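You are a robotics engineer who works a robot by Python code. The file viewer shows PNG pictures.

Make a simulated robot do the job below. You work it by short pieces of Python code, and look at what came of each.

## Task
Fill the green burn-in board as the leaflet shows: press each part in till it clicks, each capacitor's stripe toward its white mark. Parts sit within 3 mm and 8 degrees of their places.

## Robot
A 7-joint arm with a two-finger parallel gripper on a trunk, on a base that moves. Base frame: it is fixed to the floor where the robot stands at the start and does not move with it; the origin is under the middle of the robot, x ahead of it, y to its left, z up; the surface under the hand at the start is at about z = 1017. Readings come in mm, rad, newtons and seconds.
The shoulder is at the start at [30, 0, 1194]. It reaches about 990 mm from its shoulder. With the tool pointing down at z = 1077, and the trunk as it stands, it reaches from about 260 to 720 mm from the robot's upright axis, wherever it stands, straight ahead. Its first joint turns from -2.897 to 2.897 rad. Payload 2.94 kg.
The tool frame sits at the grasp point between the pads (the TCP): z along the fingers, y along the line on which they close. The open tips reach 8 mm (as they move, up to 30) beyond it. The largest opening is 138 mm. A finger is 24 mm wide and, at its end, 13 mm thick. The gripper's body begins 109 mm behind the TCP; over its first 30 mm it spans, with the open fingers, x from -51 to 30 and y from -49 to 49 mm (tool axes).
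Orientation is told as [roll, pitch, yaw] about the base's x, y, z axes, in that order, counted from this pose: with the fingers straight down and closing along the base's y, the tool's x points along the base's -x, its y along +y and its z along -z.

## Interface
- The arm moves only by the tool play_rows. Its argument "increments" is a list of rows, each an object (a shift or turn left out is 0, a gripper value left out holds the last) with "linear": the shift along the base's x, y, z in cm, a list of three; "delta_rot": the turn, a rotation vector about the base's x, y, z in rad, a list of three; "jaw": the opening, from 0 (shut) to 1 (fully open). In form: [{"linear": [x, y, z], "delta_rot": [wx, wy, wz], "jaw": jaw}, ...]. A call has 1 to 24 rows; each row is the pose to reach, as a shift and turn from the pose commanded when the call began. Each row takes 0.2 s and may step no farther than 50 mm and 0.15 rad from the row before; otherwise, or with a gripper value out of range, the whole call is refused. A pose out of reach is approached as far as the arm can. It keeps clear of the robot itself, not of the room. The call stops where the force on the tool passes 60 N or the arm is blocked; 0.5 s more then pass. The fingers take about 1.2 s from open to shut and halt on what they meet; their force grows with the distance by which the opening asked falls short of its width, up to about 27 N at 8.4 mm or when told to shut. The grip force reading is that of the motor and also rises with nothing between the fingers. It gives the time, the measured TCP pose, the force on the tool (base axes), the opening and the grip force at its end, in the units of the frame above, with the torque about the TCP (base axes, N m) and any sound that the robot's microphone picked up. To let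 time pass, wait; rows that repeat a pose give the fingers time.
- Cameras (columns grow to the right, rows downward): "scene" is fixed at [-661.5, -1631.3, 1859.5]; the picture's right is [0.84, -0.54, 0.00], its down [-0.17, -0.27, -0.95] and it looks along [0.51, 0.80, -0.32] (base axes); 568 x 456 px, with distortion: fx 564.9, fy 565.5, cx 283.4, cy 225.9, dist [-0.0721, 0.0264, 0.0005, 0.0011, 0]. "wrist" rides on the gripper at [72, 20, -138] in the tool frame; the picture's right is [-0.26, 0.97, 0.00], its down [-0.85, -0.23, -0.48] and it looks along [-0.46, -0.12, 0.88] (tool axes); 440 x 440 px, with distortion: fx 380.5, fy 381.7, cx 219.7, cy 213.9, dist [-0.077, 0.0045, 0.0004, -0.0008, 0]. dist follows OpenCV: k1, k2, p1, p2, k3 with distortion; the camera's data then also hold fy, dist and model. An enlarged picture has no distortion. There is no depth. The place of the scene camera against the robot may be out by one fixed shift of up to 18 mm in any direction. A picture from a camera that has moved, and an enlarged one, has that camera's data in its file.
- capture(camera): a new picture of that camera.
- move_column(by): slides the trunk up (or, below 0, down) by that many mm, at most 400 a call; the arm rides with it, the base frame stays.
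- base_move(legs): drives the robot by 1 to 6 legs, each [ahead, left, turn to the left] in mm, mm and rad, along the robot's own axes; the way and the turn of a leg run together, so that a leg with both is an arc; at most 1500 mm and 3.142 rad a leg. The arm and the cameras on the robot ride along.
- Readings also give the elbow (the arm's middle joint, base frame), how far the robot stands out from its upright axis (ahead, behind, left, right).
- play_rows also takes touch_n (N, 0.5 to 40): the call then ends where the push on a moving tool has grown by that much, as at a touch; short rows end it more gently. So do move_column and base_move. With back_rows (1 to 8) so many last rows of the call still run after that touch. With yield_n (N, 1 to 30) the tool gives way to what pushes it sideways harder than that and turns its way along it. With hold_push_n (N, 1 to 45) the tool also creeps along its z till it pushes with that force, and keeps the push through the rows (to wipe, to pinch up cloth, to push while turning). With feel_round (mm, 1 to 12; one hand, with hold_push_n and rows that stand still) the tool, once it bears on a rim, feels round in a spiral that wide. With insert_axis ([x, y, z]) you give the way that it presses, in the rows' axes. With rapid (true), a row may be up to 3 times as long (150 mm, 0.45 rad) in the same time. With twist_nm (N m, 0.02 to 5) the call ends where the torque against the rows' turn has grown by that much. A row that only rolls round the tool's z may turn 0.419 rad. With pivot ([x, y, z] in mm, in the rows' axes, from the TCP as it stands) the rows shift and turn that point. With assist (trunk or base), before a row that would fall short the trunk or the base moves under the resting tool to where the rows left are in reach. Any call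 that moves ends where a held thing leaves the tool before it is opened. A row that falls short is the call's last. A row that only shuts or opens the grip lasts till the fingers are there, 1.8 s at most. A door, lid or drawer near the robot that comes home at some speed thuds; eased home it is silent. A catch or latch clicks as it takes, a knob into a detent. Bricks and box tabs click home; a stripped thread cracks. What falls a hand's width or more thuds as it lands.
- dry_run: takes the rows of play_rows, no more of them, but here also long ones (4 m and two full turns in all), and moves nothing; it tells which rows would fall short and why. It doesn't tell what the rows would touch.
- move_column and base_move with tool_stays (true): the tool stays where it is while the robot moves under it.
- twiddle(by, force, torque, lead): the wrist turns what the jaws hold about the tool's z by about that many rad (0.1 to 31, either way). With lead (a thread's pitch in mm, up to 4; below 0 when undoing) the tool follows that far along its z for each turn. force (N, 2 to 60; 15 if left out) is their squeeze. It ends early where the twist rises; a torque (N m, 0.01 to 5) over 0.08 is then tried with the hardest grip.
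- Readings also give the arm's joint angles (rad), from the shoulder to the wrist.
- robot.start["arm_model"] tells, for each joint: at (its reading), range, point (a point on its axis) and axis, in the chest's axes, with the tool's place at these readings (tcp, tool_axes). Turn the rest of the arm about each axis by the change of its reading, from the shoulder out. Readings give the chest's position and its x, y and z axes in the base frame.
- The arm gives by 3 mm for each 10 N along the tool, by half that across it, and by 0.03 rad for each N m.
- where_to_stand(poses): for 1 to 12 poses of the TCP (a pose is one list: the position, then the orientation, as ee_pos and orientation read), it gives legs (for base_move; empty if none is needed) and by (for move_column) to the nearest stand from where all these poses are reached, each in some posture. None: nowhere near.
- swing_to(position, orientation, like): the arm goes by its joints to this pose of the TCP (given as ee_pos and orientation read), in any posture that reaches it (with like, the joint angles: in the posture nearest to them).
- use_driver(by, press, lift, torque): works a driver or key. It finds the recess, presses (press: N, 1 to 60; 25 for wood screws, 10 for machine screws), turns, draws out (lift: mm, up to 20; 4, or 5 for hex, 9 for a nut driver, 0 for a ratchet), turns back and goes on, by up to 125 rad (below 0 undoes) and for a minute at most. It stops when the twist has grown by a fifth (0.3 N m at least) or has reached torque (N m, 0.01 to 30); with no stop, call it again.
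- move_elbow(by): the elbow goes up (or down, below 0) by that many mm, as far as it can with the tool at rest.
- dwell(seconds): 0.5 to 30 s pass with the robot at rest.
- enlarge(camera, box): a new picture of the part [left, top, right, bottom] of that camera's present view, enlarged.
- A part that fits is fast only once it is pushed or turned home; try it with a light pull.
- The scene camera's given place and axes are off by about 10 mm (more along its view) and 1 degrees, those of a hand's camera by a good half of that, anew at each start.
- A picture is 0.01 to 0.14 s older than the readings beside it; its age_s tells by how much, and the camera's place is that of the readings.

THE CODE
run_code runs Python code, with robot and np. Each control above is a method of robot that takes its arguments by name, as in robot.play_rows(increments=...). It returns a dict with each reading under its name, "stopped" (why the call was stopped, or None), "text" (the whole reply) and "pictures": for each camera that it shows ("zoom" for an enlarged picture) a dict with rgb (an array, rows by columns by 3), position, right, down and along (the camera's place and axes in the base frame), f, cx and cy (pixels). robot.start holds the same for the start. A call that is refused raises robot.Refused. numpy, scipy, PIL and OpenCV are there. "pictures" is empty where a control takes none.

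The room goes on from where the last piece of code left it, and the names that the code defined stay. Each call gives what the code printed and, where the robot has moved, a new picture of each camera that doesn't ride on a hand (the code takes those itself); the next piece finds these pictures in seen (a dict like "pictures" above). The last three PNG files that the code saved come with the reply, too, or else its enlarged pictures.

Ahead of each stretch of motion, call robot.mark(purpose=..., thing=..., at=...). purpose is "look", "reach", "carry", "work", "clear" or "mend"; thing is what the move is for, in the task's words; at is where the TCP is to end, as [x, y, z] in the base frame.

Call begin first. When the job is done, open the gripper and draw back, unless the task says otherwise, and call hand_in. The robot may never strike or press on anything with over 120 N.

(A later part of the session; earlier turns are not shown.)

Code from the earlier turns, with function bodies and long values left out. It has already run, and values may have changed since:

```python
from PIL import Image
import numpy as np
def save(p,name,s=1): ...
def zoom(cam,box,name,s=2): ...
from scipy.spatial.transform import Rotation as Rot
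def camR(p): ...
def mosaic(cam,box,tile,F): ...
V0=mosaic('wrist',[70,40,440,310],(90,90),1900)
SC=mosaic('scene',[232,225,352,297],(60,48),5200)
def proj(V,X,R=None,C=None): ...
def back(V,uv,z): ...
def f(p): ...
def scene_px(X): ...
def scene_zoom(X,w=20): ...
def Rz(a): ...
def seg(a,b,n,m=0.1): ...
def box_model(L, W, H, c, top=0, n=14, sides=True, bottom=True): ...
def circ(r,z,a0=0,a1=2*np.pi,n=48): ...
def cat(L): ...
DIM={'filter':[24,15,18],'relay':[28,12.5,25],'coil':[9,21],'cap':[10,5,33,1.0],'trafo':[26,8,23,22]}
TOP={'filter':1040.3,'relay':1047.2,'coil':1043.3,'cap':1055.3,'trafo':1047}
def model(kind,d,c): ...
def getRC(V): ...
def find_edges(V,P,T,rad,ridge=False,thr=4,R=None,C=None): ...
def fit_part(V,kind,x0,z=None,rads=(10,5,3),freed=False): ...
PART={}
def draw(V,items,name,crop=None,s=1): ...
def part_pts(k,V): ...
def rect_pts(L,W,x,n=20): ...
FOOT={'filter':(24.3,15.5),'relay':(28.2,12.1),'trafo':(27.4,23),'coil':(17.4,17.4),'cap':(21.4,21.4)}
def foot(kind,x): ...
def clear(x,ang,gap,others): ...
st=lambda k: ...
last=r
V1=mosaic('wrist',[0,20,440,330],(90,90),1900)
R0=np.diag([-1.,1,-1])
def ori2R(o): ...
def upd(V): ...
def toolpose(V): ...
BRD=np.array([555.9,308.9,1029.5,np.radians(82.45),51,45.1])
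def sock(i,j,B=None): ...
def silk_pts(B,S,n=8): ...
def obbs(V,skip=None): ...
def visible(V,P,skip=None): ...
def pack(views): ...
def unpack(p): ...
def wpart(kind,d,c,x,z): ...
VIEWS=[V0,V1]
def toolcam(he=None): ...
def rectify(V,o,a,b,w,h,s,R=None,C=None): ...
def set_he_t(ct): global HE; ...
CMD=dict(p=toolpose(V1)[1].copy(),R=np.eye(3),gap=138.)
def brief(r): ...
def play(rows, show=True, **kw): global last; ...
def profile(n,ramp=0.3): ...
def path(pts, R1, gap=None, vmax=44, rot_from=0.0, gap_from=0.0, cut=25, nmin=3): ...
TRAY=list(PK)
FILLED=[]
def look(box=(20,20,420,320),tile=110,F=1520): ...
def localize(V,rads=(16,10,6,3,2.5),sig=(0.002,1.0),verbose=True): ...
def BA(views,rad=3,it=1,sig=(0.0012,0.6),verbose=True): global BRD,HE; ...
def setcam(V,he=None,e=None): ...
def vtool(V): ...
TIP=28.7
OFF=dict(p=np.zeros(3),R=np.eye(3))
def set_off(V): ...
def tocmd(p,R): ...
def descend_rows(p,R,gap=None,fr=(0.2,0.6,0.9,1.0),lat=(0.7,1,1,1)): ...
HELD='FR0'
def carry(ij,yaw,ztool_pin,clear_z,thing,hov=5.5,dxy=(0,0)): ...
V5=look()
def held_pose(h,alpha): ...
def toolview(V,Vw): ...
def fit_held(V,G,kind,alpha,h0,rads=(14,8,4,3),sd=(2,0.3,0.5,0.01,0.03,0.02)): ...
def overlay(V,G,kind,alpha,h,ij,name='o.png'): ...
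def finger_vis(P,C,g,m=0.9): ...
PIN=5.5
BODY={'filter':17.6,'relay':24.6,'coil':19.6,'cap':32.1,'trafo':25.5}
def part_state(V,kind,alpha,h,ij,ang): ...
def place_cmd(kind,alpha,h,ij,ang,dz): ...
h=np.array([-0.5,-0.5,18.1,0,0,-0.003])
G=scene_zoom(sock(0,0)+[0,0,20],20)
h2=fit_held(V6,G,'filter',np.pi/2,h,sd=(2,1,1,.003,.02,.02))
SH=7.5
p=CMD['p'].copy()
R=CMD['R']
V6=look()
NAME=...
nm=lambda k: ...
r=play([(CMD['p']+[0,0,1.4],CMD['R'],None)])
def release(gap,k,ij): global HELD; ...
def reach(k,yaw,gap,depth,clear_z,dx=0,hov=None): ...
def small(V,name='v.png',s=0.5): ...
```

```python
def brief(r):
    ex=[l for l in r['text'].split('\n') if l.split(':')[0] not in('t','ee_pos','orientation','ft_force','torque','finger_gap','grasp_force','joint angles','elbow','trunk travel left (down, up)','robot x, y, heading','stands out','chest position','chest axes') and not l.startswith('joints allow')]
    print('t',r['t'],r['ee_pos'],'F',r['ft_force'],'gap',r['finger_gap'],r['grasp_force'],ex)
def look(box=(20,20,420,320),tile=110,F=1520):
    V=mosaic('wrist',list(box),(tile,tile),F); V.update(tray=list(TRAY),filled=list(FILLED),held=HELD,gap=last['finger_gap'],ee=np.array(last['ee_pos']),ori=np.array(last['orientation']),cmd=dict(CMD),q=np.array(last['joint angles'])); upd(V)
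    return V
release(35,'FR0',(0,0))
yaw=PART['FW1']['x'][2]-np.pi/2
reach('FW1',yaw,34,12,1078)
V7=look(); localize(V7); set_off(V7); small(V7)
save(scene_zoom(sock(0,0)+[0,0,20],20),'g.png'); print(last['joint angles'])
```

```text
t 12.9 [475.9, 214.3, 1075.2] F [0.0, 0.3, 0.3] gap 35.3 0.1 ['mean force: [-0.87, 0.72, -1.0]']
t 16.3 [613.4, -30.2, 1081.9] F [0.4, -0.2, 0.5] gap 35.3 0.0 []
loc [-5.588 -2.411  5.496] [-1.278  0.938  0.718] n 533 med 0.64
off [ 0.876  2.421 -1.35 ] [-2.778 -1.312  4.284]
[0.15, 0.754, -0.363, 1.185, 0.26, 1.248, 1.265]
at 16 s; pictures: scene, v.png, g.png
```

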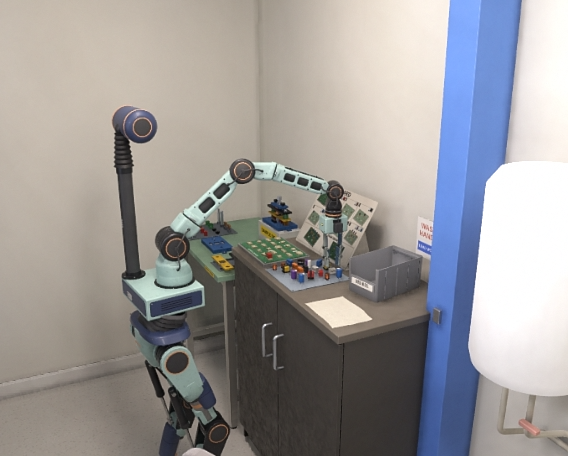

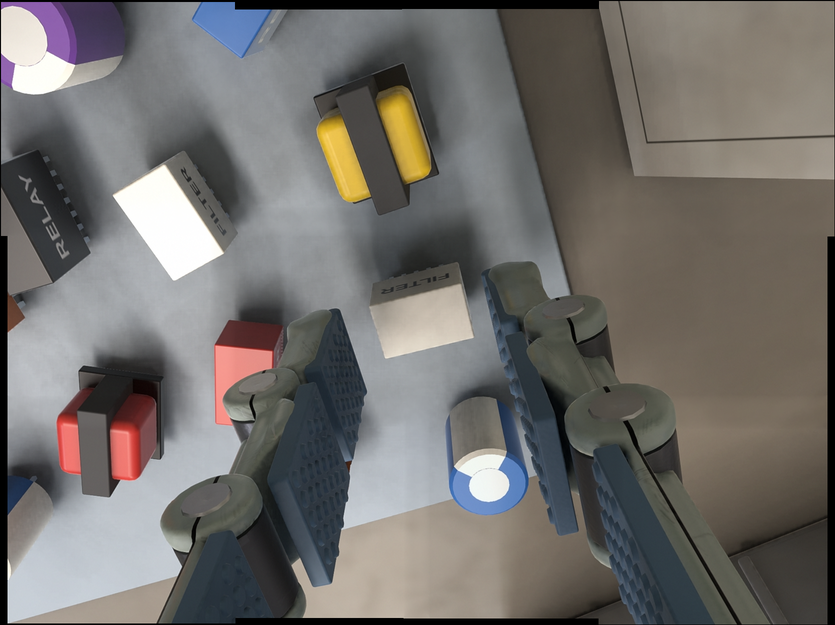

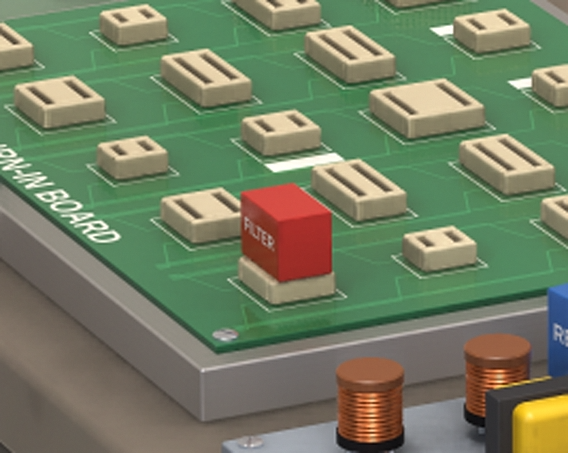

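```python
VIEWS.append(V7)
for rad in (4,3,2.5): BA(VIEWS,rad,sig=(0.002,0.7),verbose=rad<3)
set_off(V7)
def grasp(k,V,yaw,depth,dx=0,width=None):
    global HELD,H0,ALPHA,VG
    kd=PART[k]['kind']; x=PART[k]['x']; top=TOP[kd]
    p,R=tocmd(np.r_[x[:2],top+TIP-depth-0.8]-Rz(yaw)@R0@[dx,-0.5,0],Rz(yaw))
    ALPHA=x[2]-yaw
    if width is None: width=FOOT[kd][0] if abs(np.sin(ALPHA))>0.7 else FOOT[kd][1]
    r=play(descend_rows(p,R,fr=(0.25,0.7,1),lat=(1,1,1)))
    assert r['stopped'] is None and np.linalg.norm(r['ft_force'])<3
    r=play([(p,R,max(width-10.5,0))])
    TRAY.remove(k);HELD=k
    VG=look(); localize(VG,verbose=False); Rt,pt=vtool(VG); t=(np.r_[x[:2],top]-pt)@Rt
    rv=Rot.from_matrix(Rt.T@Rz(x[2])@(R0@Rz(ALPHA)).T).as_rotvec()
    print('part in tool before closing',t,np.degrees(rv))
    H0=np.r_[t[0],-0.5,t[2],0,rv[1],rv[2] if kd in('coil','cap') else 0]
    assert abs(r['finger_gap']-width)<2.5
grasp('FW1',V7,PART['FW1']['x'][2]-np.pi/2,12)
h=fit_held(VG,None,'filter',ALPHA,H0,rads=(8,4,3),sd=(1,0.5,0.1,.003,.004,.01))
def hover(k,ij,ang,clear_z,hov=3.0):
    global VH,GH
    kd=PART[k]['kind']; R,t=held_pose(h,ALPHA); Rt=Rz(ang)@R.T; yaw=ang-ALPHA; d=-(Rt@t)
    carry(ij,yaw+h[5],h[2]+BODY[kd]+PIN,clear_z,nm(k),hov=hov,dxy=d[:2])
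    VH=look(); localize(VH); set_off(VH); GH=scene_zoom(sock(*ij)+[0,0,20],20)
    fit_held(VH,None,kd,ALPHA,h,rads=(4,3),sd=(1,0.5,0.1,.003,.004,.01))
    overlay(VH,GH,kd,ALPHA,h,ij); return part_state(VH,kd,ALPHA,h,ij,ang)
hover('FW1',(0,1),BRD[3],1072)
```

```text
med 0.21488036550136397 HE [-0.129  5.014 -1.483] cam [  71.9    16.66 -146.  ] BRD [ 559.193  308.917 1030.285    1.443   51.937   45.981] 82.65923807971767
bad [(0, 'TY1', 1.08), (0, 'TR', 1.32), (2, 'FR0', 0.8), (2, 'RB0', 2.27), (2, 'RK0', 0.94), (2, 'RO1', 2.05), (3, 'TY1', 1.51), (3, 'TR', 1.6), (3, 'CP1', 0.96), (4, 'FR0', 0.88), (4, 'FR1', 0.94), (4, 'RB0', 0.89), (4, 'RK0', 0.97), (4, 'RK1', 0.88), (6, 'FR1', 0.95), (6, 'FW1', 1.06), (6, 'RB1', 0.94), (6, 'RK0', 2.14), (6, 'TR', 2.28), (6, 'CP1', 1.0)]
E [[ -0.029   1.897  -0.888  -0.359  -0.284   0.001]
 [ -0.179   2.106   0.951   0.295  -0.133   0.052]
 [ -1.303   0.919  -1.899   0.489   0.402  -0.254]
 [ 12.576  -4.404 -10.883  -9.392  -5.399   6.19 ]
 [ -1.553   0.067  -1.987   0.356  -0.171  -0.671]
 [  0.904   0.683  -0.279  -0.12   -0.141   0.414]
 [ -3.533  -1.322   4.137  -0.657   0.33    0.456]]
off [ 1.247  2.154 -1.719] [-0.723 -0.223  2.925]
t 17.4 [613.0, -33.2, 1057.1] F [-0.5, -0.3, 0.3] gap 35.3 0.1 []
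t 18.2 [613.0, -33.2, 1057.1] F [-0.4, 0.3, -0.2] gap 25.2 26.8 ['mean force: [-0.37, -0.02, 0.31]']
part in tool before closing [ 1.054 -0.284 16.782] [ 0.12  -0.016  0.103]
held [ 0.895 -0.58  16.947] deg [-0.005  0.596  0.028] n [56] med 0.36 p90 1.21
t 21.7 [486.1, 266.0, 1081.9] F [0.6, -0.1, 0.7] gap 25.2 26.9 []
loc [-0.707  1.981  0.06 ] [0.467 0.06  0.321] n 194 med 0.12
off [1.189 0.02  0.341] [3.652 0.616 1.019]
held [ 1.163 -0.437 16.79 ] deg [-0.058 -0.394 -0.116] n [56] med 0.58 p90 1.28
pins-socket [0.752 0.222 3.341] rot deg [0.29  0.626 0.059]
at 22 s; pictures: scene, o.png
```

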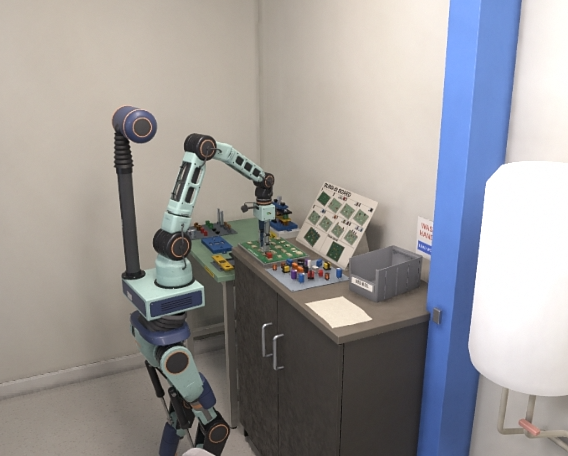

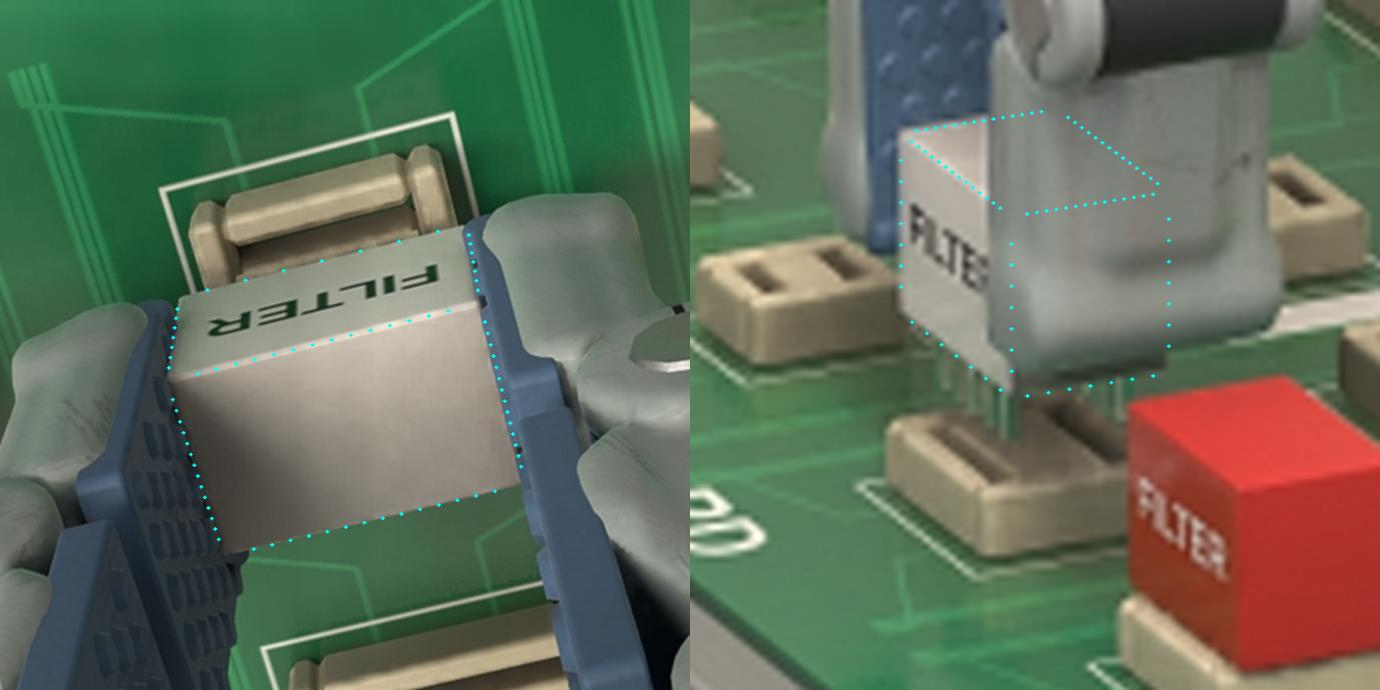

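```python
SD=(1,0.5,0.1,.002,.001,.01)
def entry(k,ij,ang,dzs=(1.4,-0.4,-2.4)):
    global VH
    kd=PART[k]['kind']
    r=play([(*place_cmd(kd,ALPHA,h,ij,ang,dz-0.4),None) for dz in dzs])
    VH=look(); localize(VH,verbose=False); d,rot=part_state(VH,kd,ALPHA,h,ij,ang)
    return r['ft_force'][2]<2.2 or d[2]<-1.7
def press(k,ij,ang,over=6.5):
    global VH,GH
    kd=PART[k]['kind']; zs=BRD[2]+SH+BODY[kd]+h[2]; p=CMD['p'].copy();R=CMD['R']
    robot.mark(purpose='work',thing='press the %s in till it clicks'%nm(k),at=[float(p[0]),float(p[1]),float(zs)])
    r=play([(np.r_[p[:2],p[2]+(zs-over-p[2])*f],R,None) for f in(0.3,0.6,0.85,1)])
    VH=look(); localize(VH,verbose=False); d,rot=part_state(VH,kd,ALPHA,h,ij,ang)
    GH=scene_zoom(sock(*ij)+[0,0,20],20)
    return ('snap' in r['text'] or 'click' in r['text'])
def pull(k,ij,ang,up=1.8):
    global VH
    kd=PART[k]['kind']; z=vtool(VH)[1][2]; p=CMD['p'].copy();R=CMD['R']
    robot.mark(purpose='work',thing='check the %s with a light pull'%nm(k),at=[float(p[0]),float(p[1]),float(z)])
    r=play([(np.r_[p[:2],z+dz],R,None) for dz in(-1.5,up)])
    VH=look(); localize(VH,verbose=False); dz=vtool(VH)[1][2]-z; print('rise',round(dz,2))
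    return dz<0.6 and r['ft_force'][2]<-0.8
def insert(k,ij,ang,over=6.5):
    global GH
    ok=entry(k,ij,ang) and press(k,ij,ang,over) and pull(k,ij,ang)
    if not ok:
        GH=scene_zoom(sock(*ij)+[0,0,20],20); overlay(VH,GH,PART[k]['kind'],ALPHA,h,ij)
    print('OK' if ok else 'NOT OK'); return ok
h=fit_held(VG,None,'filter',ALPHA,H0,rads=(8,4,3),sd=SD)
ok=insert('FW1',(0,1),BRD[3])
def clear2(k,yaw,gap,dx=0,dy=0,others=None):
    x=PART[k]['x']; Rt=Rz(yaw)@R0; out=[]
    for s in(-1,1):
        best=(99,None)
        for j in (others or TRAY):
            if j==k: continue
            F=foot(PART[j]['kind'],PART[j]['x']); q=(np.c_[F-x[:2],np.zeros(len(F))]@Rt)[:,:2]+[dx,dy]-[0,s*(gap/2+6.5)]
            d=np.abs(q)-[12,6.5]; dd=(np.linalg.norm(np.maximum(d,0),axis=1)+np.minimum(d.max(1),0)).min()
            if dd<best[0]: best=(round(float(dd),1),j)
        out.append(best)
    return out
for k,o in(('FW0',None),('FR1',None),('FW0',[j for j in TRAY if j!='FR1']),('FR1',[j for j in TRAY if j!='FW0'])):
    for dx in(-3,0,3): print(k,dx,'ends',clear2(k,PART[k]['x'][2]-np.pi/2,31,dx,0,o),'sides',clear2(k,PART[k]['x'][2],22,dx,0,o))
save(GH,'g.png')
```

```text
held [ 0.943 -0.573 16.89 ] deg [0.005 0.244 0.054] n [56] med 0.45 p90 1.29
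t 22.6 [485.2, 265.7, 1076.6] F [0.4, -0.3, -0.7] gap 25.2 26.8 []
pins-socket [-0.238 -0.27  -2.086] rot deg [-0.132  0.115 -0.028]
t 23.4 [485.3, 267.4, 1071.6] F [1.7, -1.0, 11.2] gap 25.2 26.8 ['heard: snap']
pins-socket [ 0.141  0.08  -5.838] rot deg [-0.096 -0.014  0.064]
t 24.0 [485.4, 267.4, 1071.6] F [2.1, -1.3, -1.9] gap 25.2 26.6 []
rise 0.0
OK
FW0 -3 ends [(3.5, 'FR1'), (7.6, 'CP1')] sides [(16.6, 'TY1'), (5.5, 'RK0')]
FW0 0 ends [(3.5, 'FR1'), (7.6, 'CP1')] sides [(17.0, 'TY1'), (4.9, 'RK0')]
FW0 3 ends [(3.5, 'FR1'), (7.6, 'CP1')] sides [(16.5, 'RB1'), (4.3, 'RK0')]
FR1 -3 ends [(4.4, 'L2'), (2.4, 'FW0')] sides [(4.8, 'L2'), (3.9, 'TR')]
FR1 0 ends [(1.4, 'L2'), (4.0, 'FW0')] sides [(7.8, 'L2'), (3.9, 'TR')]
FR1 3 ends [(-1.5, 'L2'), (5.7, 'FW0')] sides [(10.8, 'L2'), (3.9, 'TR')]
FW0 -3 ends [(23.8, 'TR'), (7.6, 'CP1')] sides [(16.6, 'TY1'), (5.5, 'RK0')]
FW0 0 ends [(26.0, 'RK0'), (7.6, 'CP1')] sides [(17.0, 'TY1'), (4.9, 'RK0')]
FW0 3 ends [(25.0, 'TY1'), (7.6, 'CP1')] sides [(16.5, 'RB1'), (4.3, 'RK0')]
FR1 -3 ends [(4.4, 'L2'), (26.8, 'TR')] sides [(4.8, 'L2'), (3.9, 'TR')]
FR1 0 ends [(1.4, 'L2'), (25.7, 'TY1')] sides [(7.8, 'L2'), (3.9, 'TR')]
FR1 3 ends [(-1.5, 'L2'), (24.2, 'TY1')] sides [(10.8, 'L2'), (3.9, 'TR')]
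at 24 s; pictures: scene, g.png
```

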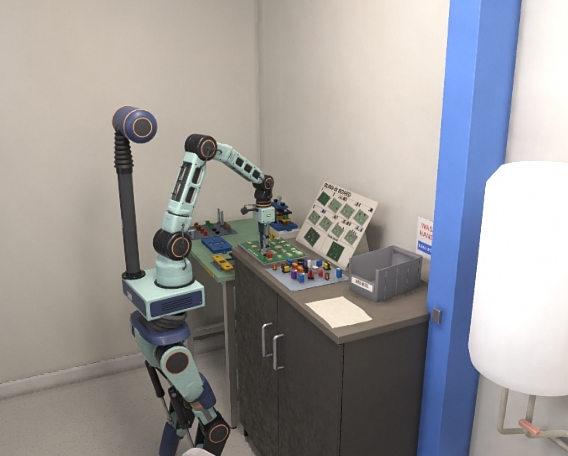

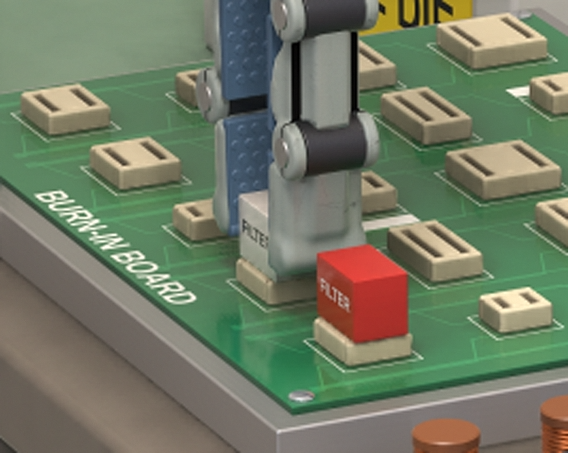

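```python
def prepick(k,ba=True):
    global VP
    VP=look(); localize(VP,verbose=False)
    kd=PART[k]['kind']
    if ba:
        VIEWS.append(VP)
        for rad in(3,2.5): BA(VIEWS,rad,sig=(0.002,0.7),verbose=False)
    set_off(VP); Rt,pt=vtool(VP); print('part in tool',(np.r_[PART[k]['x'][:2],TOP[kd]]-pt)@Rt,'ang',np.degrees(PART[k]['x'][2]))
    draw(VP,[part_pts(j,VP)[visible(VP,part_pts(j,VP),j)][::2] for j in TRAY],'v.png',crop=(330,250,1330,1000),s=0.7)
release(31,'FW1',(0,1))
reach('FW0',PART['FW0']['x'][2]-np.pi/2,31,12,1074,hov=1056)
prepick('FW0')
```

```text
t 24.7 [484.1, 266.2, 1074.6] F [0.1, 0.4, 0.9] gap 31.0 0.0 ['mean force: [0.67, -0.62, -0.73]']
t 26.8 [567.2, 17.9, 1084.8] F [0.3, -1.0, 0.1] gap 31.0 0.0 []
off [-1.828 -1.609 -0.044] [7.149 2.745 0.091]
part in tool [-2.19   0.725 44.762] ang 91.66245237937935
at 27 s; pictures: scene, v.png
```

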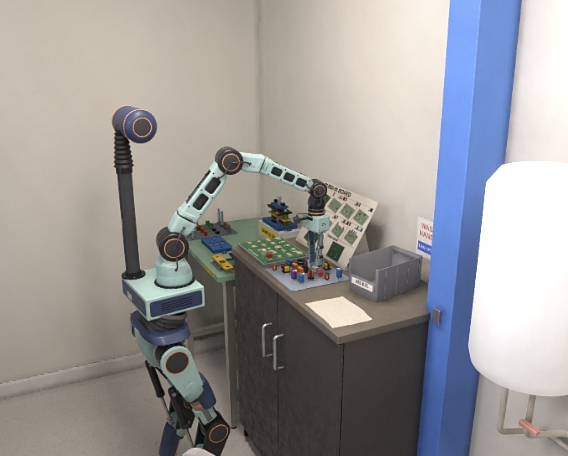

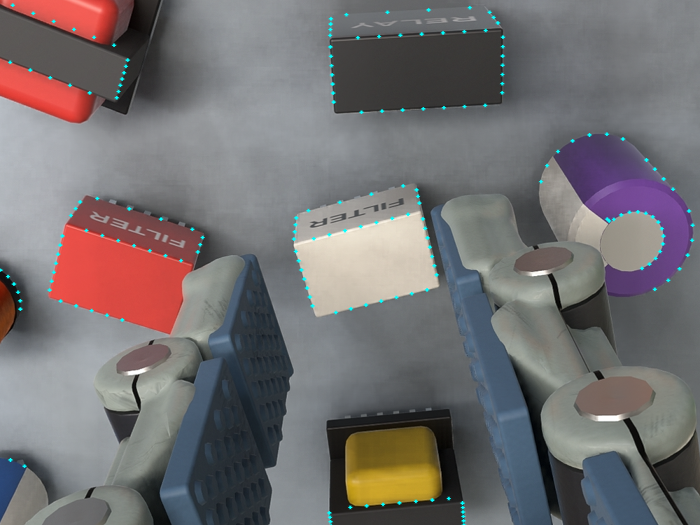

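```python
def do(k,yaw,depth,ij,ang,clear_z,dx=0,width=None,over=6.5,ins=True):
    global h
    OFF['p'][:2]*=0.75; OFF['p'][2]=0; OFF['R']=Rot.from_rotvec(Rot.from_matrix(OFF['R']).as_rotvec()*0.5).as_matrix()
    grasp(k,VP,yaw,depth,dx,width); kd=PART[k]['kind']
    h=fit_held(VG,None,kd,ALPHA,H0,rads=(8,4,3),sd=SD)
    assert np.abs(h[:3]-H0[:3]).max()<1.0
    d,rot=hover(k,ij,ang,clear_z)
    if ins and np.linalg.norm(d[:2])<3 and d[2]>0.8:
        OFF['p'][:2]*=0.85; OFF['R']=Rot.from_rotvec(Rot.from_matrix(OFF['R']).as_rotvec()*0.5).as_matrix()
        return insert(k,ij,ang,over)
ok=do('FW0',PART['FW0']['x'][2]-np.pi/2,12,(0,3),BRD[3],1072)
```

```text
t 27.7 [569.8, 20.4, 1056.3] F [0.1, -0.1, -0.5] gap 31.0 0.1 []
t 28.4 [569.8, 20.4, 1056.3] F [0.4, -0.6, 0.0] gap 25.1 26.9 ['mean force: [-0.09, -0.15, 0.13]']
part in tool before closing [ 0.573 -0.623 16.199] [-0.382  0.02  -0.03 ]
held [ 0.552 -0.404 16.167] deg [-0.012 -0.038 -0.031] n [56] med 0.28 p90 0.63
t 31.3 [498.3, 369.3, 1079.2] F [-0.5, 0.3, 0.5] gap 25.1 26.5 []
loc [0.686 1.387 1.166] [-0.698 -0.114  1.054] n 80 med 0.07
off [-0.139  0.603 -1.548] [ 6.22   1.711 -0.705]
held [ 0.736 -0.257 15.823] deg [ 0.034 -0.291  0.119] n [56] med 0.4 p90 0.97
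pins-socket [-0.18   0.852  1.452] rot deg [ 0.363  0.059 -0.041]
t 32.0 [498.0, 369.4, 1076.4] F [-0.5, -0.3, 0.5] gap 25.1 26.6 []
pins-socket [ 0.308 -0.043 -1.185] rot deg [-0.164 -0.071  0.025]
t 33.0 [498.2, 369.1, 1071.9] F [-1.7, 0.1, 15.2] gap 25.1 27.5 ['heard: snap']
pins-socket [ 0.05   0.152 -5.612] rot deg [-0.211 -0.197 -0.034]
t 33.6 [498.3, 369.1, 1071.9] F [0.1, 0.5, -5.4] gap 25.1 26.6 []
rise 0.01
OK
at 34 s; pictures: scene, o.png
```

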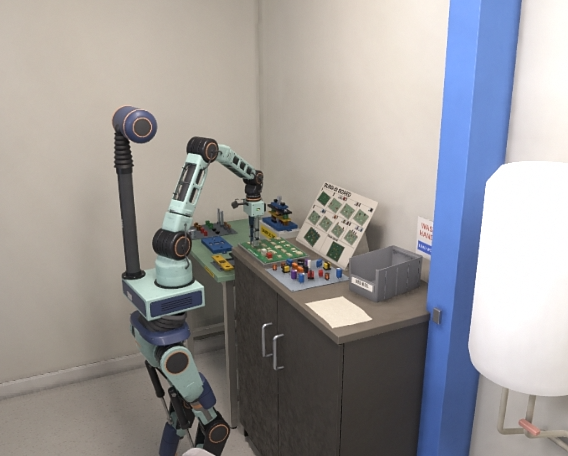

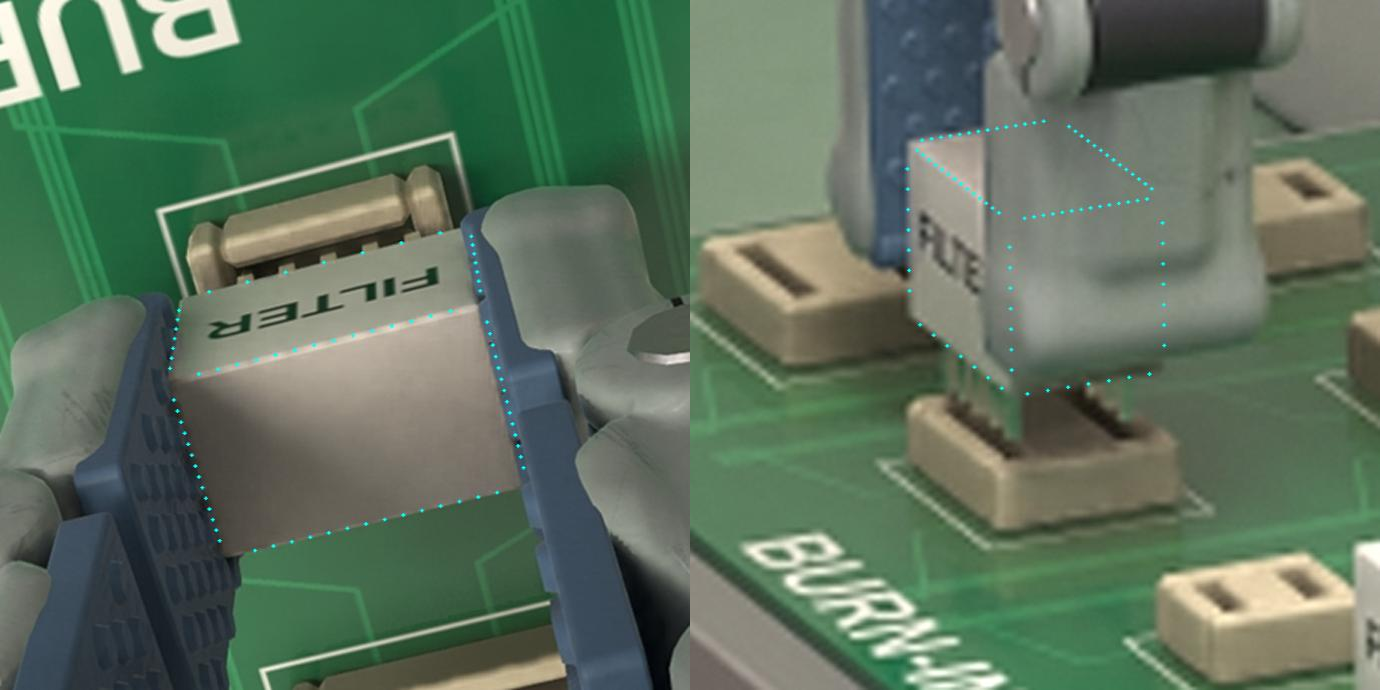

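```python
hover.__defaults__=(3.5,)
pull.__defaults__=(1.5,)
def do(k,yaw,depth,ij,ang,clear_z,dx=0,width=None,over=6.5,ins=True):
    global h
    OFF['p'][:2]*=0.75; OFF['p'][2]=-0.3; OFF['R']=Rot.from_rotvec(Rot.from_matrix(OFF['R']).as_rotvec()*0.5).as_matrix()
    grasp(k,VP,yaw,depth,dx,width); kd=PART[k]['kind']
    h=fit_held(VG,None,kd,ALPHA,H0,rads=(8,4,3),sd=SD)
    assert np.abs(h[:3]-H0[:3]).max()<1.0
    d,rot=hover(k,ij,ang,clear_z)
    OFF['p'][:2]*=0.85; OFF['p'][2]*=0.3; OFF['R']=Rot.from_rotvec(Rot.from_matrix(OFF['R']).as_rotvec()*0.5).as_matrix()
    Image.open('o.png').resize((920,460),Image.LANCZOS).save('o.png')
    if ins and np.linalg.norm(d[:2])<3 and d[2]>0.8:
        return insert(k,ij,ang,over)
release(31,'FW0',(0,3))
reach('FR1',PART['FR1']['x'][2]-np.pi/2,31,12,1074,dx=-3,hov=1056)
prepick('FR1')
```

```text
t 34.6 [498.4, 369.1, 1072.1] F [-0.7, 0.1, 0.3] gap 30.6 0.0 ['mean force: [-0.43, -0.11, -0.24]']
t 37.4 [557.1, -26.5, 1085.5] F [-0.2, 0.2, -1.5] gap 30.6 0.1 []
off [-1.02  -0.199  0.144] [0.042 2.922 2.335]
part in tool [-3.726  0.293 45.035] ang 57.24477002852355
at 37 s; pictures: scene, v.png
```

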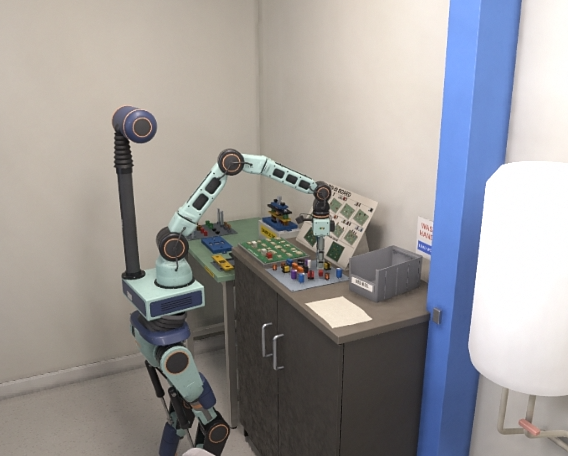

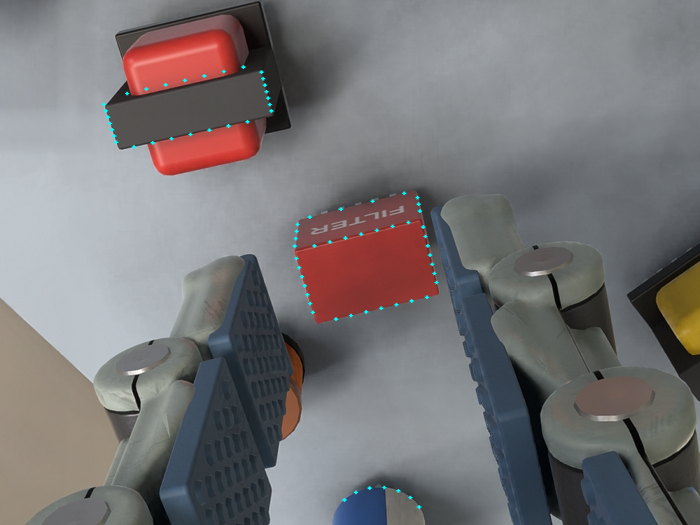

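```python
ok=do('FR1',PART['FR1']['x'][2]-np.pi/2,12,(0,4),BRD[3],1072,dx=-3)
def scene_avg(X,w=16,n=4):
    ps=[scene_zoom(X,w) for _ in range(n)]; p=ps[0]; p['rgb']=np.mean([q['rgb'] for q in ps],0).astype(np.uint8); return p
def side_view(U,c,w=24,hh=32,s=14):
    d=U['C']-c; d[2]=0; d/=np.linalg.norm(d); a=np.array([-d[1],d[0],0])
    return rectify(U,c-a*w/2+[0,0,4],a,[0,0,-1],w,hh,s)
CO={k:scene_avg(np.r_[PART[k]['x'][:2],1030]) for k in('L0','L1','L2')}
Image.fromarray(np.hstack([side_view(CO[k],np.r_[PART[k]['x'][:2],TOP['coil']],s=18) for k in CO])).save('g.png')
for k in CO: print(k,np.degrees(np.arctan2(*(SC['C'][:2]-PART[k]['x'][:2])[::-1])))
```

```text
t 38.4 [559.2, -25.2, 1057.2] F [-0.2, 0.4, -0.2] gap 30.6 0.1 []
t 39.1 [559.0, -25.4, 1056.5] F [-0.1, -0.3, -0.6] gap 25.1 26.9 ['mean force: [0.22, 0.19, -0.13]']
part in tool before closing [-2.79  -1.049 16.072] [-0.189 -0.021 -0.244]
held [-2.744 -0.466 16.126] deg [-0.011  0.093  0.084] n [56] med 0.41 p90 0.84
t 42.4 [500.7, 422.2, 1082.7] F [-0.2, -0.6, -0.9] gap 25.1 26.6 []
loc [1.143 2.048 2.295] [-0.118 -0.616  1.164] n 88 med 0.15
off [0.003 0.51  1.795] [7.809 2.77  0.071]
held [-2.742 -0.495 16.183] deg [-0.073  0.167 -0.12 ] n [56] med 0.26 p90 1.17
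pins-socket [-0.167  0.832  5.282] rot deg [0.47  0.249 0.004]
t 43.2 [501.5, 419.3, 1077.5] F [0.0, 0.6, 6.8] gap 25.1 26.7 []
pins-socket [ 0.162 -1.701  0.012] rot deg [-0.155 -0.098  0.008]
NOT OK
L0 -122.39033030019276
L1 -123.30549377753593
L2 -128.10716598746905
at 43 s; pictures: scene, o.png, g.png
```

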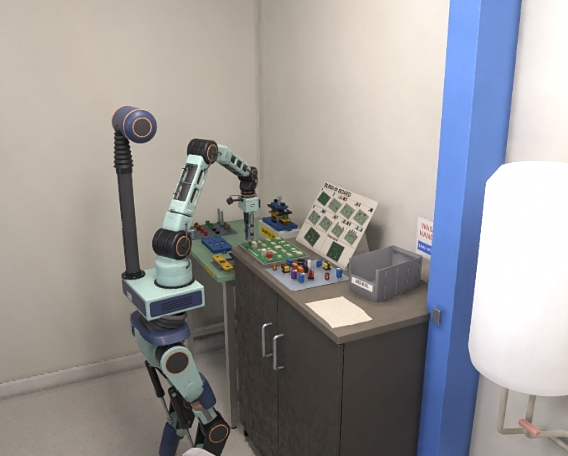

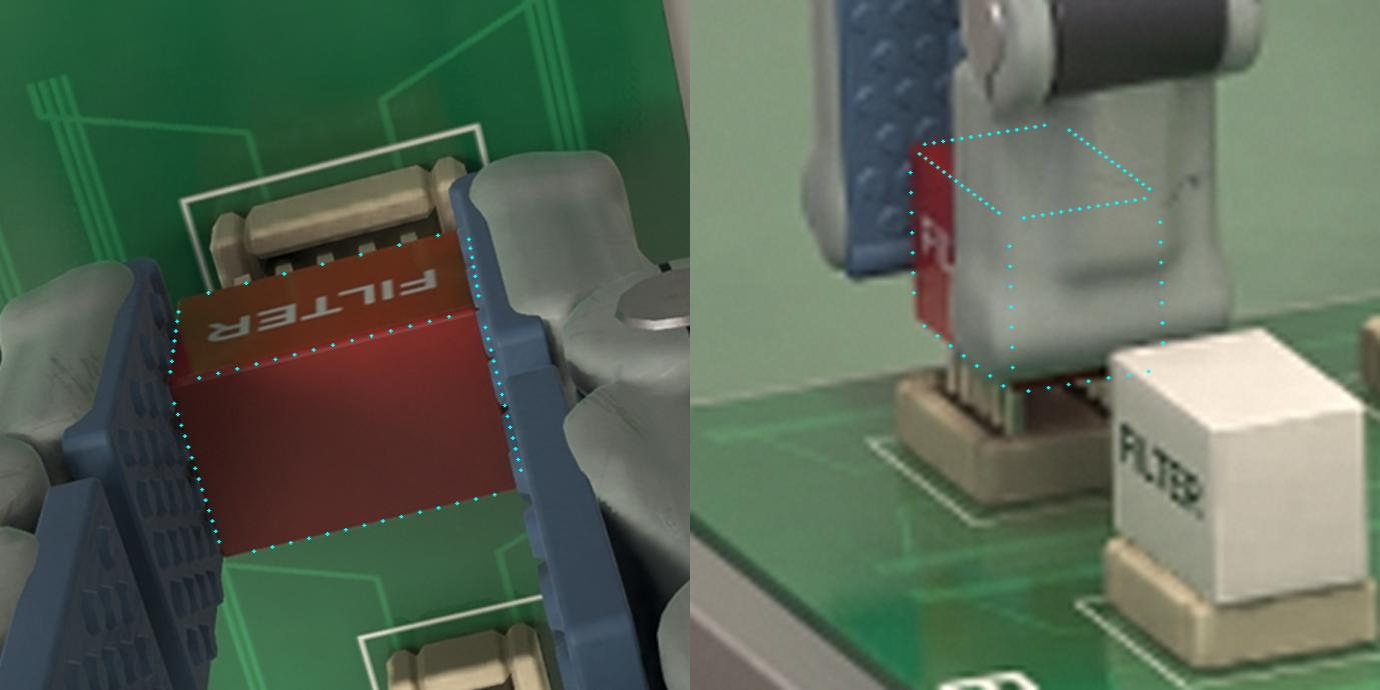

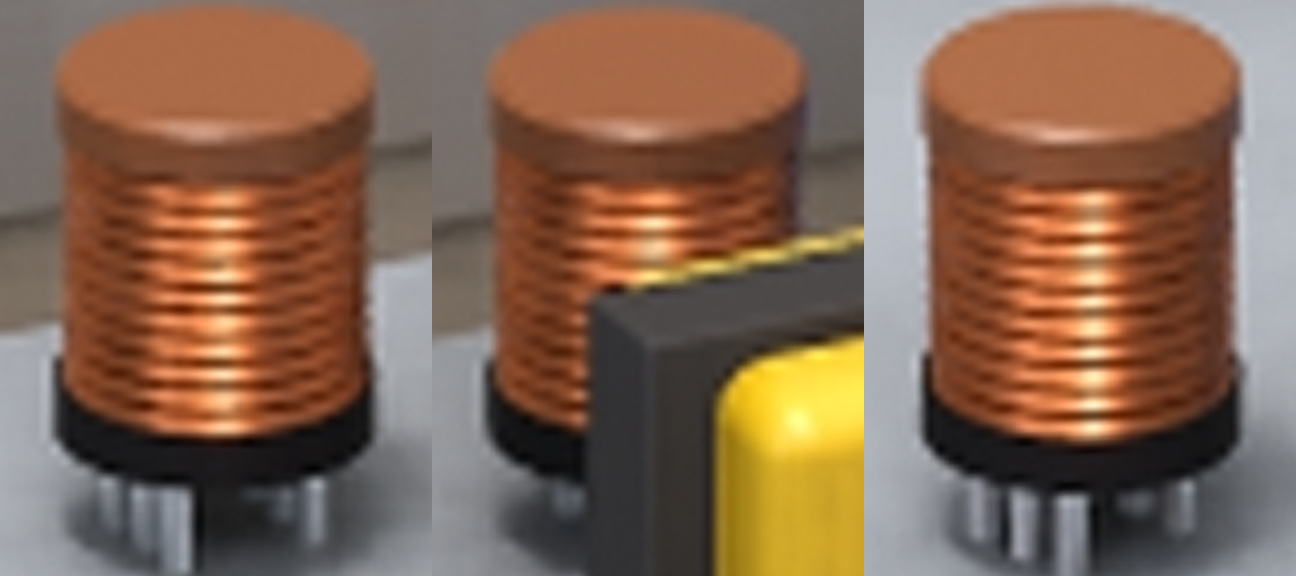

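```python
def nudge(k,ij,ang):
    global VH
    kd=PART[k]['kind']; d,rot=part_state(VH,kd,ALPHA,h,ij,ang); z=vtool(VH)[1][2]; p=CMD['p'].copy();R=CMD['R']; q=p[:2]-d[:2]*0.9
    robot.mark(purpose='mend',thing=nm(k),at=[float(q[0]),float(q[1]),float(z-2)])
    r=play([(np.r_[p[:2]*0.6+q*0.4,z],R,None),(np.r_[q,z-0.2],R,None),(np.r_[q,z-1.4],R,None),(np.r_[q,z-2.6],R,None)])
    VH=look(); localize(VH,verbose=False); d,rot=part_state(VH,kd,ALPHA,h,ij,ang)
    return r['ft_force'][2]<2.2 or d[2]<-1.5
a=('FR1',(0,4),BRD[3])
ok=nudge(*a) and press(*a) and pull(*a); print(ok)
save(scene_zoom(sock(0,4)+[0,0,20],20),'g.png')
```

```text
pins-socket [ 0.162 -1.701  0.012] rot deg [-0.155 -0.098  0.008]
t 44.4 [502.3, 421.5, 1075.4] F [0.2, -1.7, -0.1] gap 25.1 27.2 []
pins-socket [ 0.233  0.681 -2.672] rot deg [-0.402  0.14  -0.014]
t 45.4 [501.6, 421.1, 1071.8] F [-3.3, -1.2, 14.4] gap 25.1 26.5 ['heard: snap']
pins-socket [ 0.115  0.253 -5.665] rot deg [-0.03  -0.056  0.032]
t 46.0 [501.6, 421.2, 1071.9] F [0.6, -0.5, 0.3] gap 25.1 26.8 []
rise 0.01
False
at 46 s; pictures: scene, g.png
```

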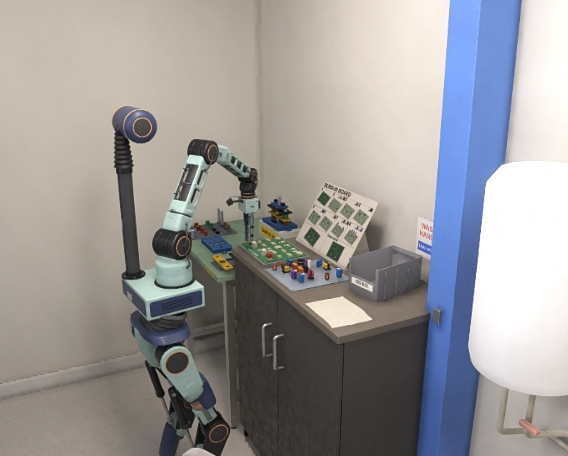

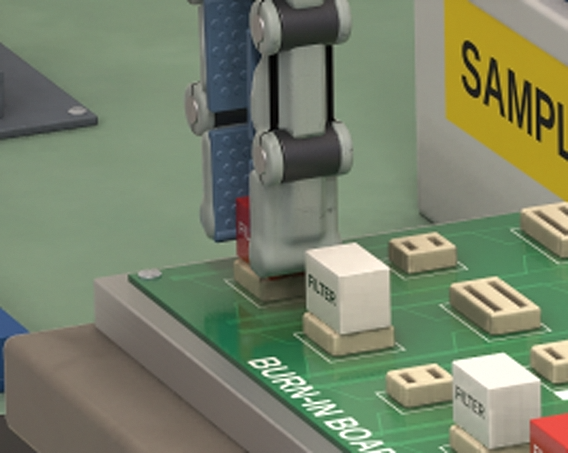

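```python
r=play([(CMD['p']+[0,0,1.2],CMD['R'],None)])
def pull(k,ij,ang,up=2.0):
    global VH
    kd=PART[k]['kind']; z=vtool(VH)[1][2]; p=CMD['p'].copy();R=CMD['R']
    robot.mark(purpose='work',thing='check the %s with a light pull'%nm(k),at=[float(p[0]),float(p[1]),float(z)])
    r=play([(np.r_[p[:2],z+dz],R,None) for dz in(-1.2,up)])
    if r['ft_force'][2]>-1.0: r=play([(np.r_[p[:2],z+up+1.0],R,None)])
    VH=look(); localize(VH,verbose=False); dz=vtool(VH)[1][2]-z; print('rise',round(dz,2))
    return dz<0.6 and r['ft_force'][2]<-0.8
def facets(V,c,Rw=np.eye(3),mask=None):
    cc=Rw.T@(V['C']-c); az=np.arctan2(cc[1],cc[0]); P,T=circ(DIM['coil'][0],0,az+1.4,az+2*np.pi-1.4,300); a=np.arctan2(P[:,1],P[:,0])
    P=P@Rw.T+c;T=T@Rw.T
    q,n,ok=find_edges(V,P,T,3); uv=proj(V,P); out=np.sign(((uv-proj(V,c))*n).sum(1)); d=((q-uv)*n).sum(1)*out
    if mask is not None: ok&=mask(P)
    res=[]
    for N in(16,18,20,22,24,28,32):
        A=np.c_[np.cos(N*a),np.sin(N*a),np.ones(len(a)),np.cos(a),np.sin(a),np.cos(2*a),np.sin(2*a)][ok]; s=np.linalg.lstsq(A,d[ok],rcond=None)[0]
        res.append((round(float(np.hypot(s[0],s[1])),2),N,round(float(np.degrees(np.arctan2(s[1],s[0])/N)%(360/N)),1)))
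    return sorted(res)[::-1][:2]
for k,V in(('L0',V5),('L0',V0),('L0',V1),('L1',V5),('L1',V0),('L1',V1),('L2',V0)):
    print(k,facets(V,np.r_[PART[k]['x'][:2],TOP['coil']]))
save(scene_zoom(sock(0,2)+[0,0,20],20),'g.png',0.5)
```

```text
t 46.5 [501.8, 421.2, 1071.9] F [-1.9, -1.3, -7.2] gap 25.1 26.3 []
L0 [(0.28, 20, 13.0), (0.05, 16, 11.1)]
L0 [(0.19, 20, 13.1), (0.03, 16, 9.6)]
L0 [(0.16, 20, 13.1), (0.02, 28, 5.4)]
L1 [(0.23, 20, 0.1), (0.05, 16, 14.7)]
L1 [(0.12, 20, 17.7), (0.1, 24, 3.7)]
L1 [(0.15, 20, 17.7), (0.03, 28, 12.2)]
L2 [(0.13, 20, 5.9), (0.02, 18, 2.4)]
at 47 s; pictures: scene, g.png
```

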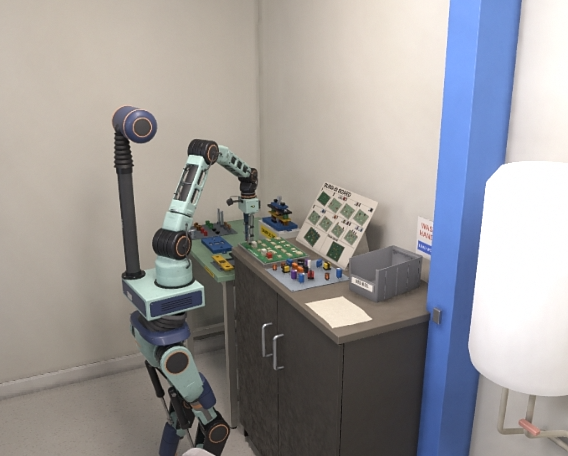

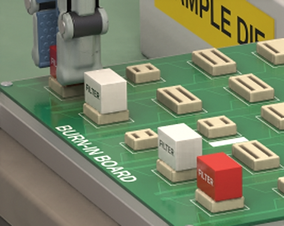

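```python
for k,a_ in(('L0',85.0),('L1',161.9),('L2',95.9)): PART[k]['x'][2]=np.radians(a_)
_path=path
def path(*a,**kw):
    rows=_path(*a,**kw); (p0,Ra,g),(p1,Rb,_)=rows[-2],rows[-1]
    Rm=Rot.from_rotvec(Rot.from_matrix(Rb@Ra.T).as_rotvec()*0.92).as_matrix()@Ra
    return rows[:-1]+[(p0+(p1-p0)*[1,1,0.75],Rm,rows[-1][2]),rows[-1]]
def entry(k,ij,ang,dzs=(1.6,0.0,-2.0)):
    global VH
    kd=PART[k]['kind']; d,rot=part_state(VH,kd,ALPHA,h,ij,ang); p=CMD['p'].copy(); zoff=vtool(VH)[1][2]-p[2]
    R=Rz(-rot[2])@CMD['R'] if abs(rot[2])>0.012 else CMD['R']
    q=p[:2]-d[:2]*0.85; z0=p[2]-d[2]+zoff*0.7-0.6
    r=play([(np.r_[q,z0+dz],R,None) for dz in dzs])
    VH=look(); localize(VH,verbose=False); d,rot=part_state(VH,kd,ALPHA,h,ij,ang)
    return (r['ft_force'][2]<2.0 and d[2]<-0.6) or d[2]<-1.5
def grasp(k,V,yaw,depth,dx=0,width=None):
    global HELD,H0,ALPHA,VG
    kd=PART[k]['kind']; x=PART[k]['x']; top=TOP[kd]
    p,_=tocmd(np.r_[x[:2],top+TIP-depth-0.8]-Rz(yaw)@R0@[dx,-0.5,0],Rz(yaw)); R=Rz(yaw)
    ALPHA=x[2]-yaw
    if width is None: width=FOOT[kd][0] if abs(np.sin(ALPHA))>0.7 else FOOT[kd][1]
    r=play(descend_rows(p,R,fr=(0.25,0.7,1),lat=(1,1,1)),show=False)
    assert r['stopped'] is None and np.linalg.norm(r['ft_force'])<3,r['text']
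    r=play([(p,R,width-10.5 if width>23 else 0)])
    TRAY.remove(k);HELD=k
    VG=look(); localize(VG,verbose=False); Rt,pt=vtool(VG); t=(np.r_[x[:2],top]-pt)@Rt
    rv=Rot.from_matrix(Rt.T@Rz(x[2])@(R0@Rz(ALPHA)).T).as_rotvec()
    print('part in tool before closing',t,np.degrees(rv))
    H0=np.r_[t[0],-0.5,t[2],0,rv[1],rv[2] if kd in('coil','cap') else 0]
    assert abs(r['finger_gap']-width)<2.5
print(clear2('L0',np.radians(-5),26),clear2('L2',np.radians(6),26),clear2('L1',np.radians(-7),26))
release(31,'FR1',(0,4))
reach('L0',PART['L0']['x'][2]-np.pi/2,26,13,1074,hov=1056)
prepick('L0')
```

```text
[(6.4, 'TY0'), (20.1, 'L1')] [(22.9, 'CB1'), (24.9, 'TR')] [(6.1, 'TY0'), (12.7, 'RB0')]
t 47.5 [501.8, 421.3, 1072.1] F [-0.7, -0.4, -0.1] gap 30.9 0.1 ['mean force: [-0.26, -0.31, 0.06]']
t 50.0 [448.9, 125.5, 1085.0] F [0.1, 0.1, -0.7] gap 26.0 0.1 []
off [ 0.416 -0.642 -0.06 ] [ 0.845  0.27  -1.663]
part in tool [ 0.495  0.001 43.022] ang 84.99999999771053
at 50 s; pictures: scene, v.png
```

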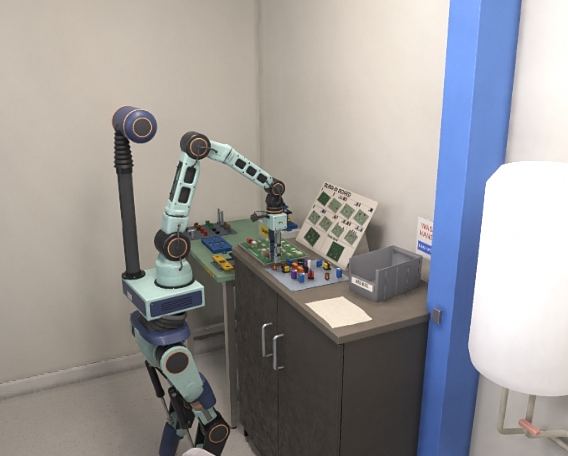

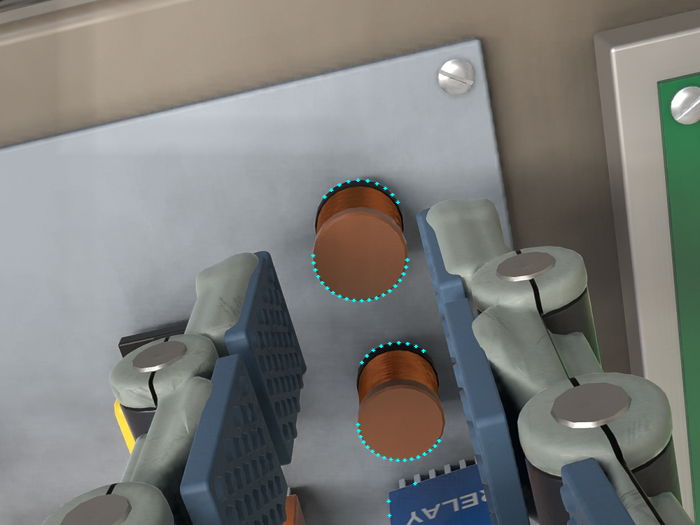

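```python
def pin_overlay(V,G,kind,pitch,half,name='g.png'):
    Rt,pt=vtool(V); R,t=held_pose(h,ALPHA); Rw=Rt@R;tw=Rt@t+pt
    P=np.array([[x,y,-BODY[kind]-PIN] for x in(-pitch,0,pitch) for y in(-half,half)])@Rw.T+tw; c=proj(G,P).mean(0).astype(int)
    draw(G,[P],name,crop=(c[0]-60,c[1]-50,c[0]+60,c[1]+50),s=5)
    if kind=='coil': print('facets',facets(V,tw,Rw,mask=lambda P:finger_vis((P-pt)@Rt,toolcam()[1],V['gap'])))
do('L0',PART['L0']['x'][2]-np.pi/2,13,(1,4),BRD[3],1072,ins=False)
pin_overlay(VH,GH,'coil',3.75,4.45)
```

```text
t 51.5 [448.4, 125.8, 1056.5] F [0.0, 0.3, -0.2] gap 17.7 26.8 ['mean force: [-0.31, 0.21, 0.34]']
part in tool before closing [ 0.68  -0.264 14.421] [-0.069  0.005 -0.138]
held [ 0.628 -0.383 14.437] deg [ 0.198  0.006 -0.138] n [47] med 0.48 p90 1.68
t 54.3 [551.0, 413.2, 1082.3] F [-0.2, -0.4, -0.5] gap 17.7 26.9 []
loc [0.412 1.524 0.051] [-0.324  0.374 -0.006] n 122 med 0.16
off [-0.319 -1.033  0.554] [0.072 1.209 4.93 ]
held [ 0.679 -0.377 14.465] deg [ 0.322 -0.106 -0.139] n [47] med 0.46 p90 1.58
pins-socket [-0.386 -1.169  4.055] rot deg [-0.192  0.1    0.283]
facets [(0.49, 22, 9.2), (0.4, 24, 9.6)]
at 54 s; pictures: scene, o.png, g.png
```

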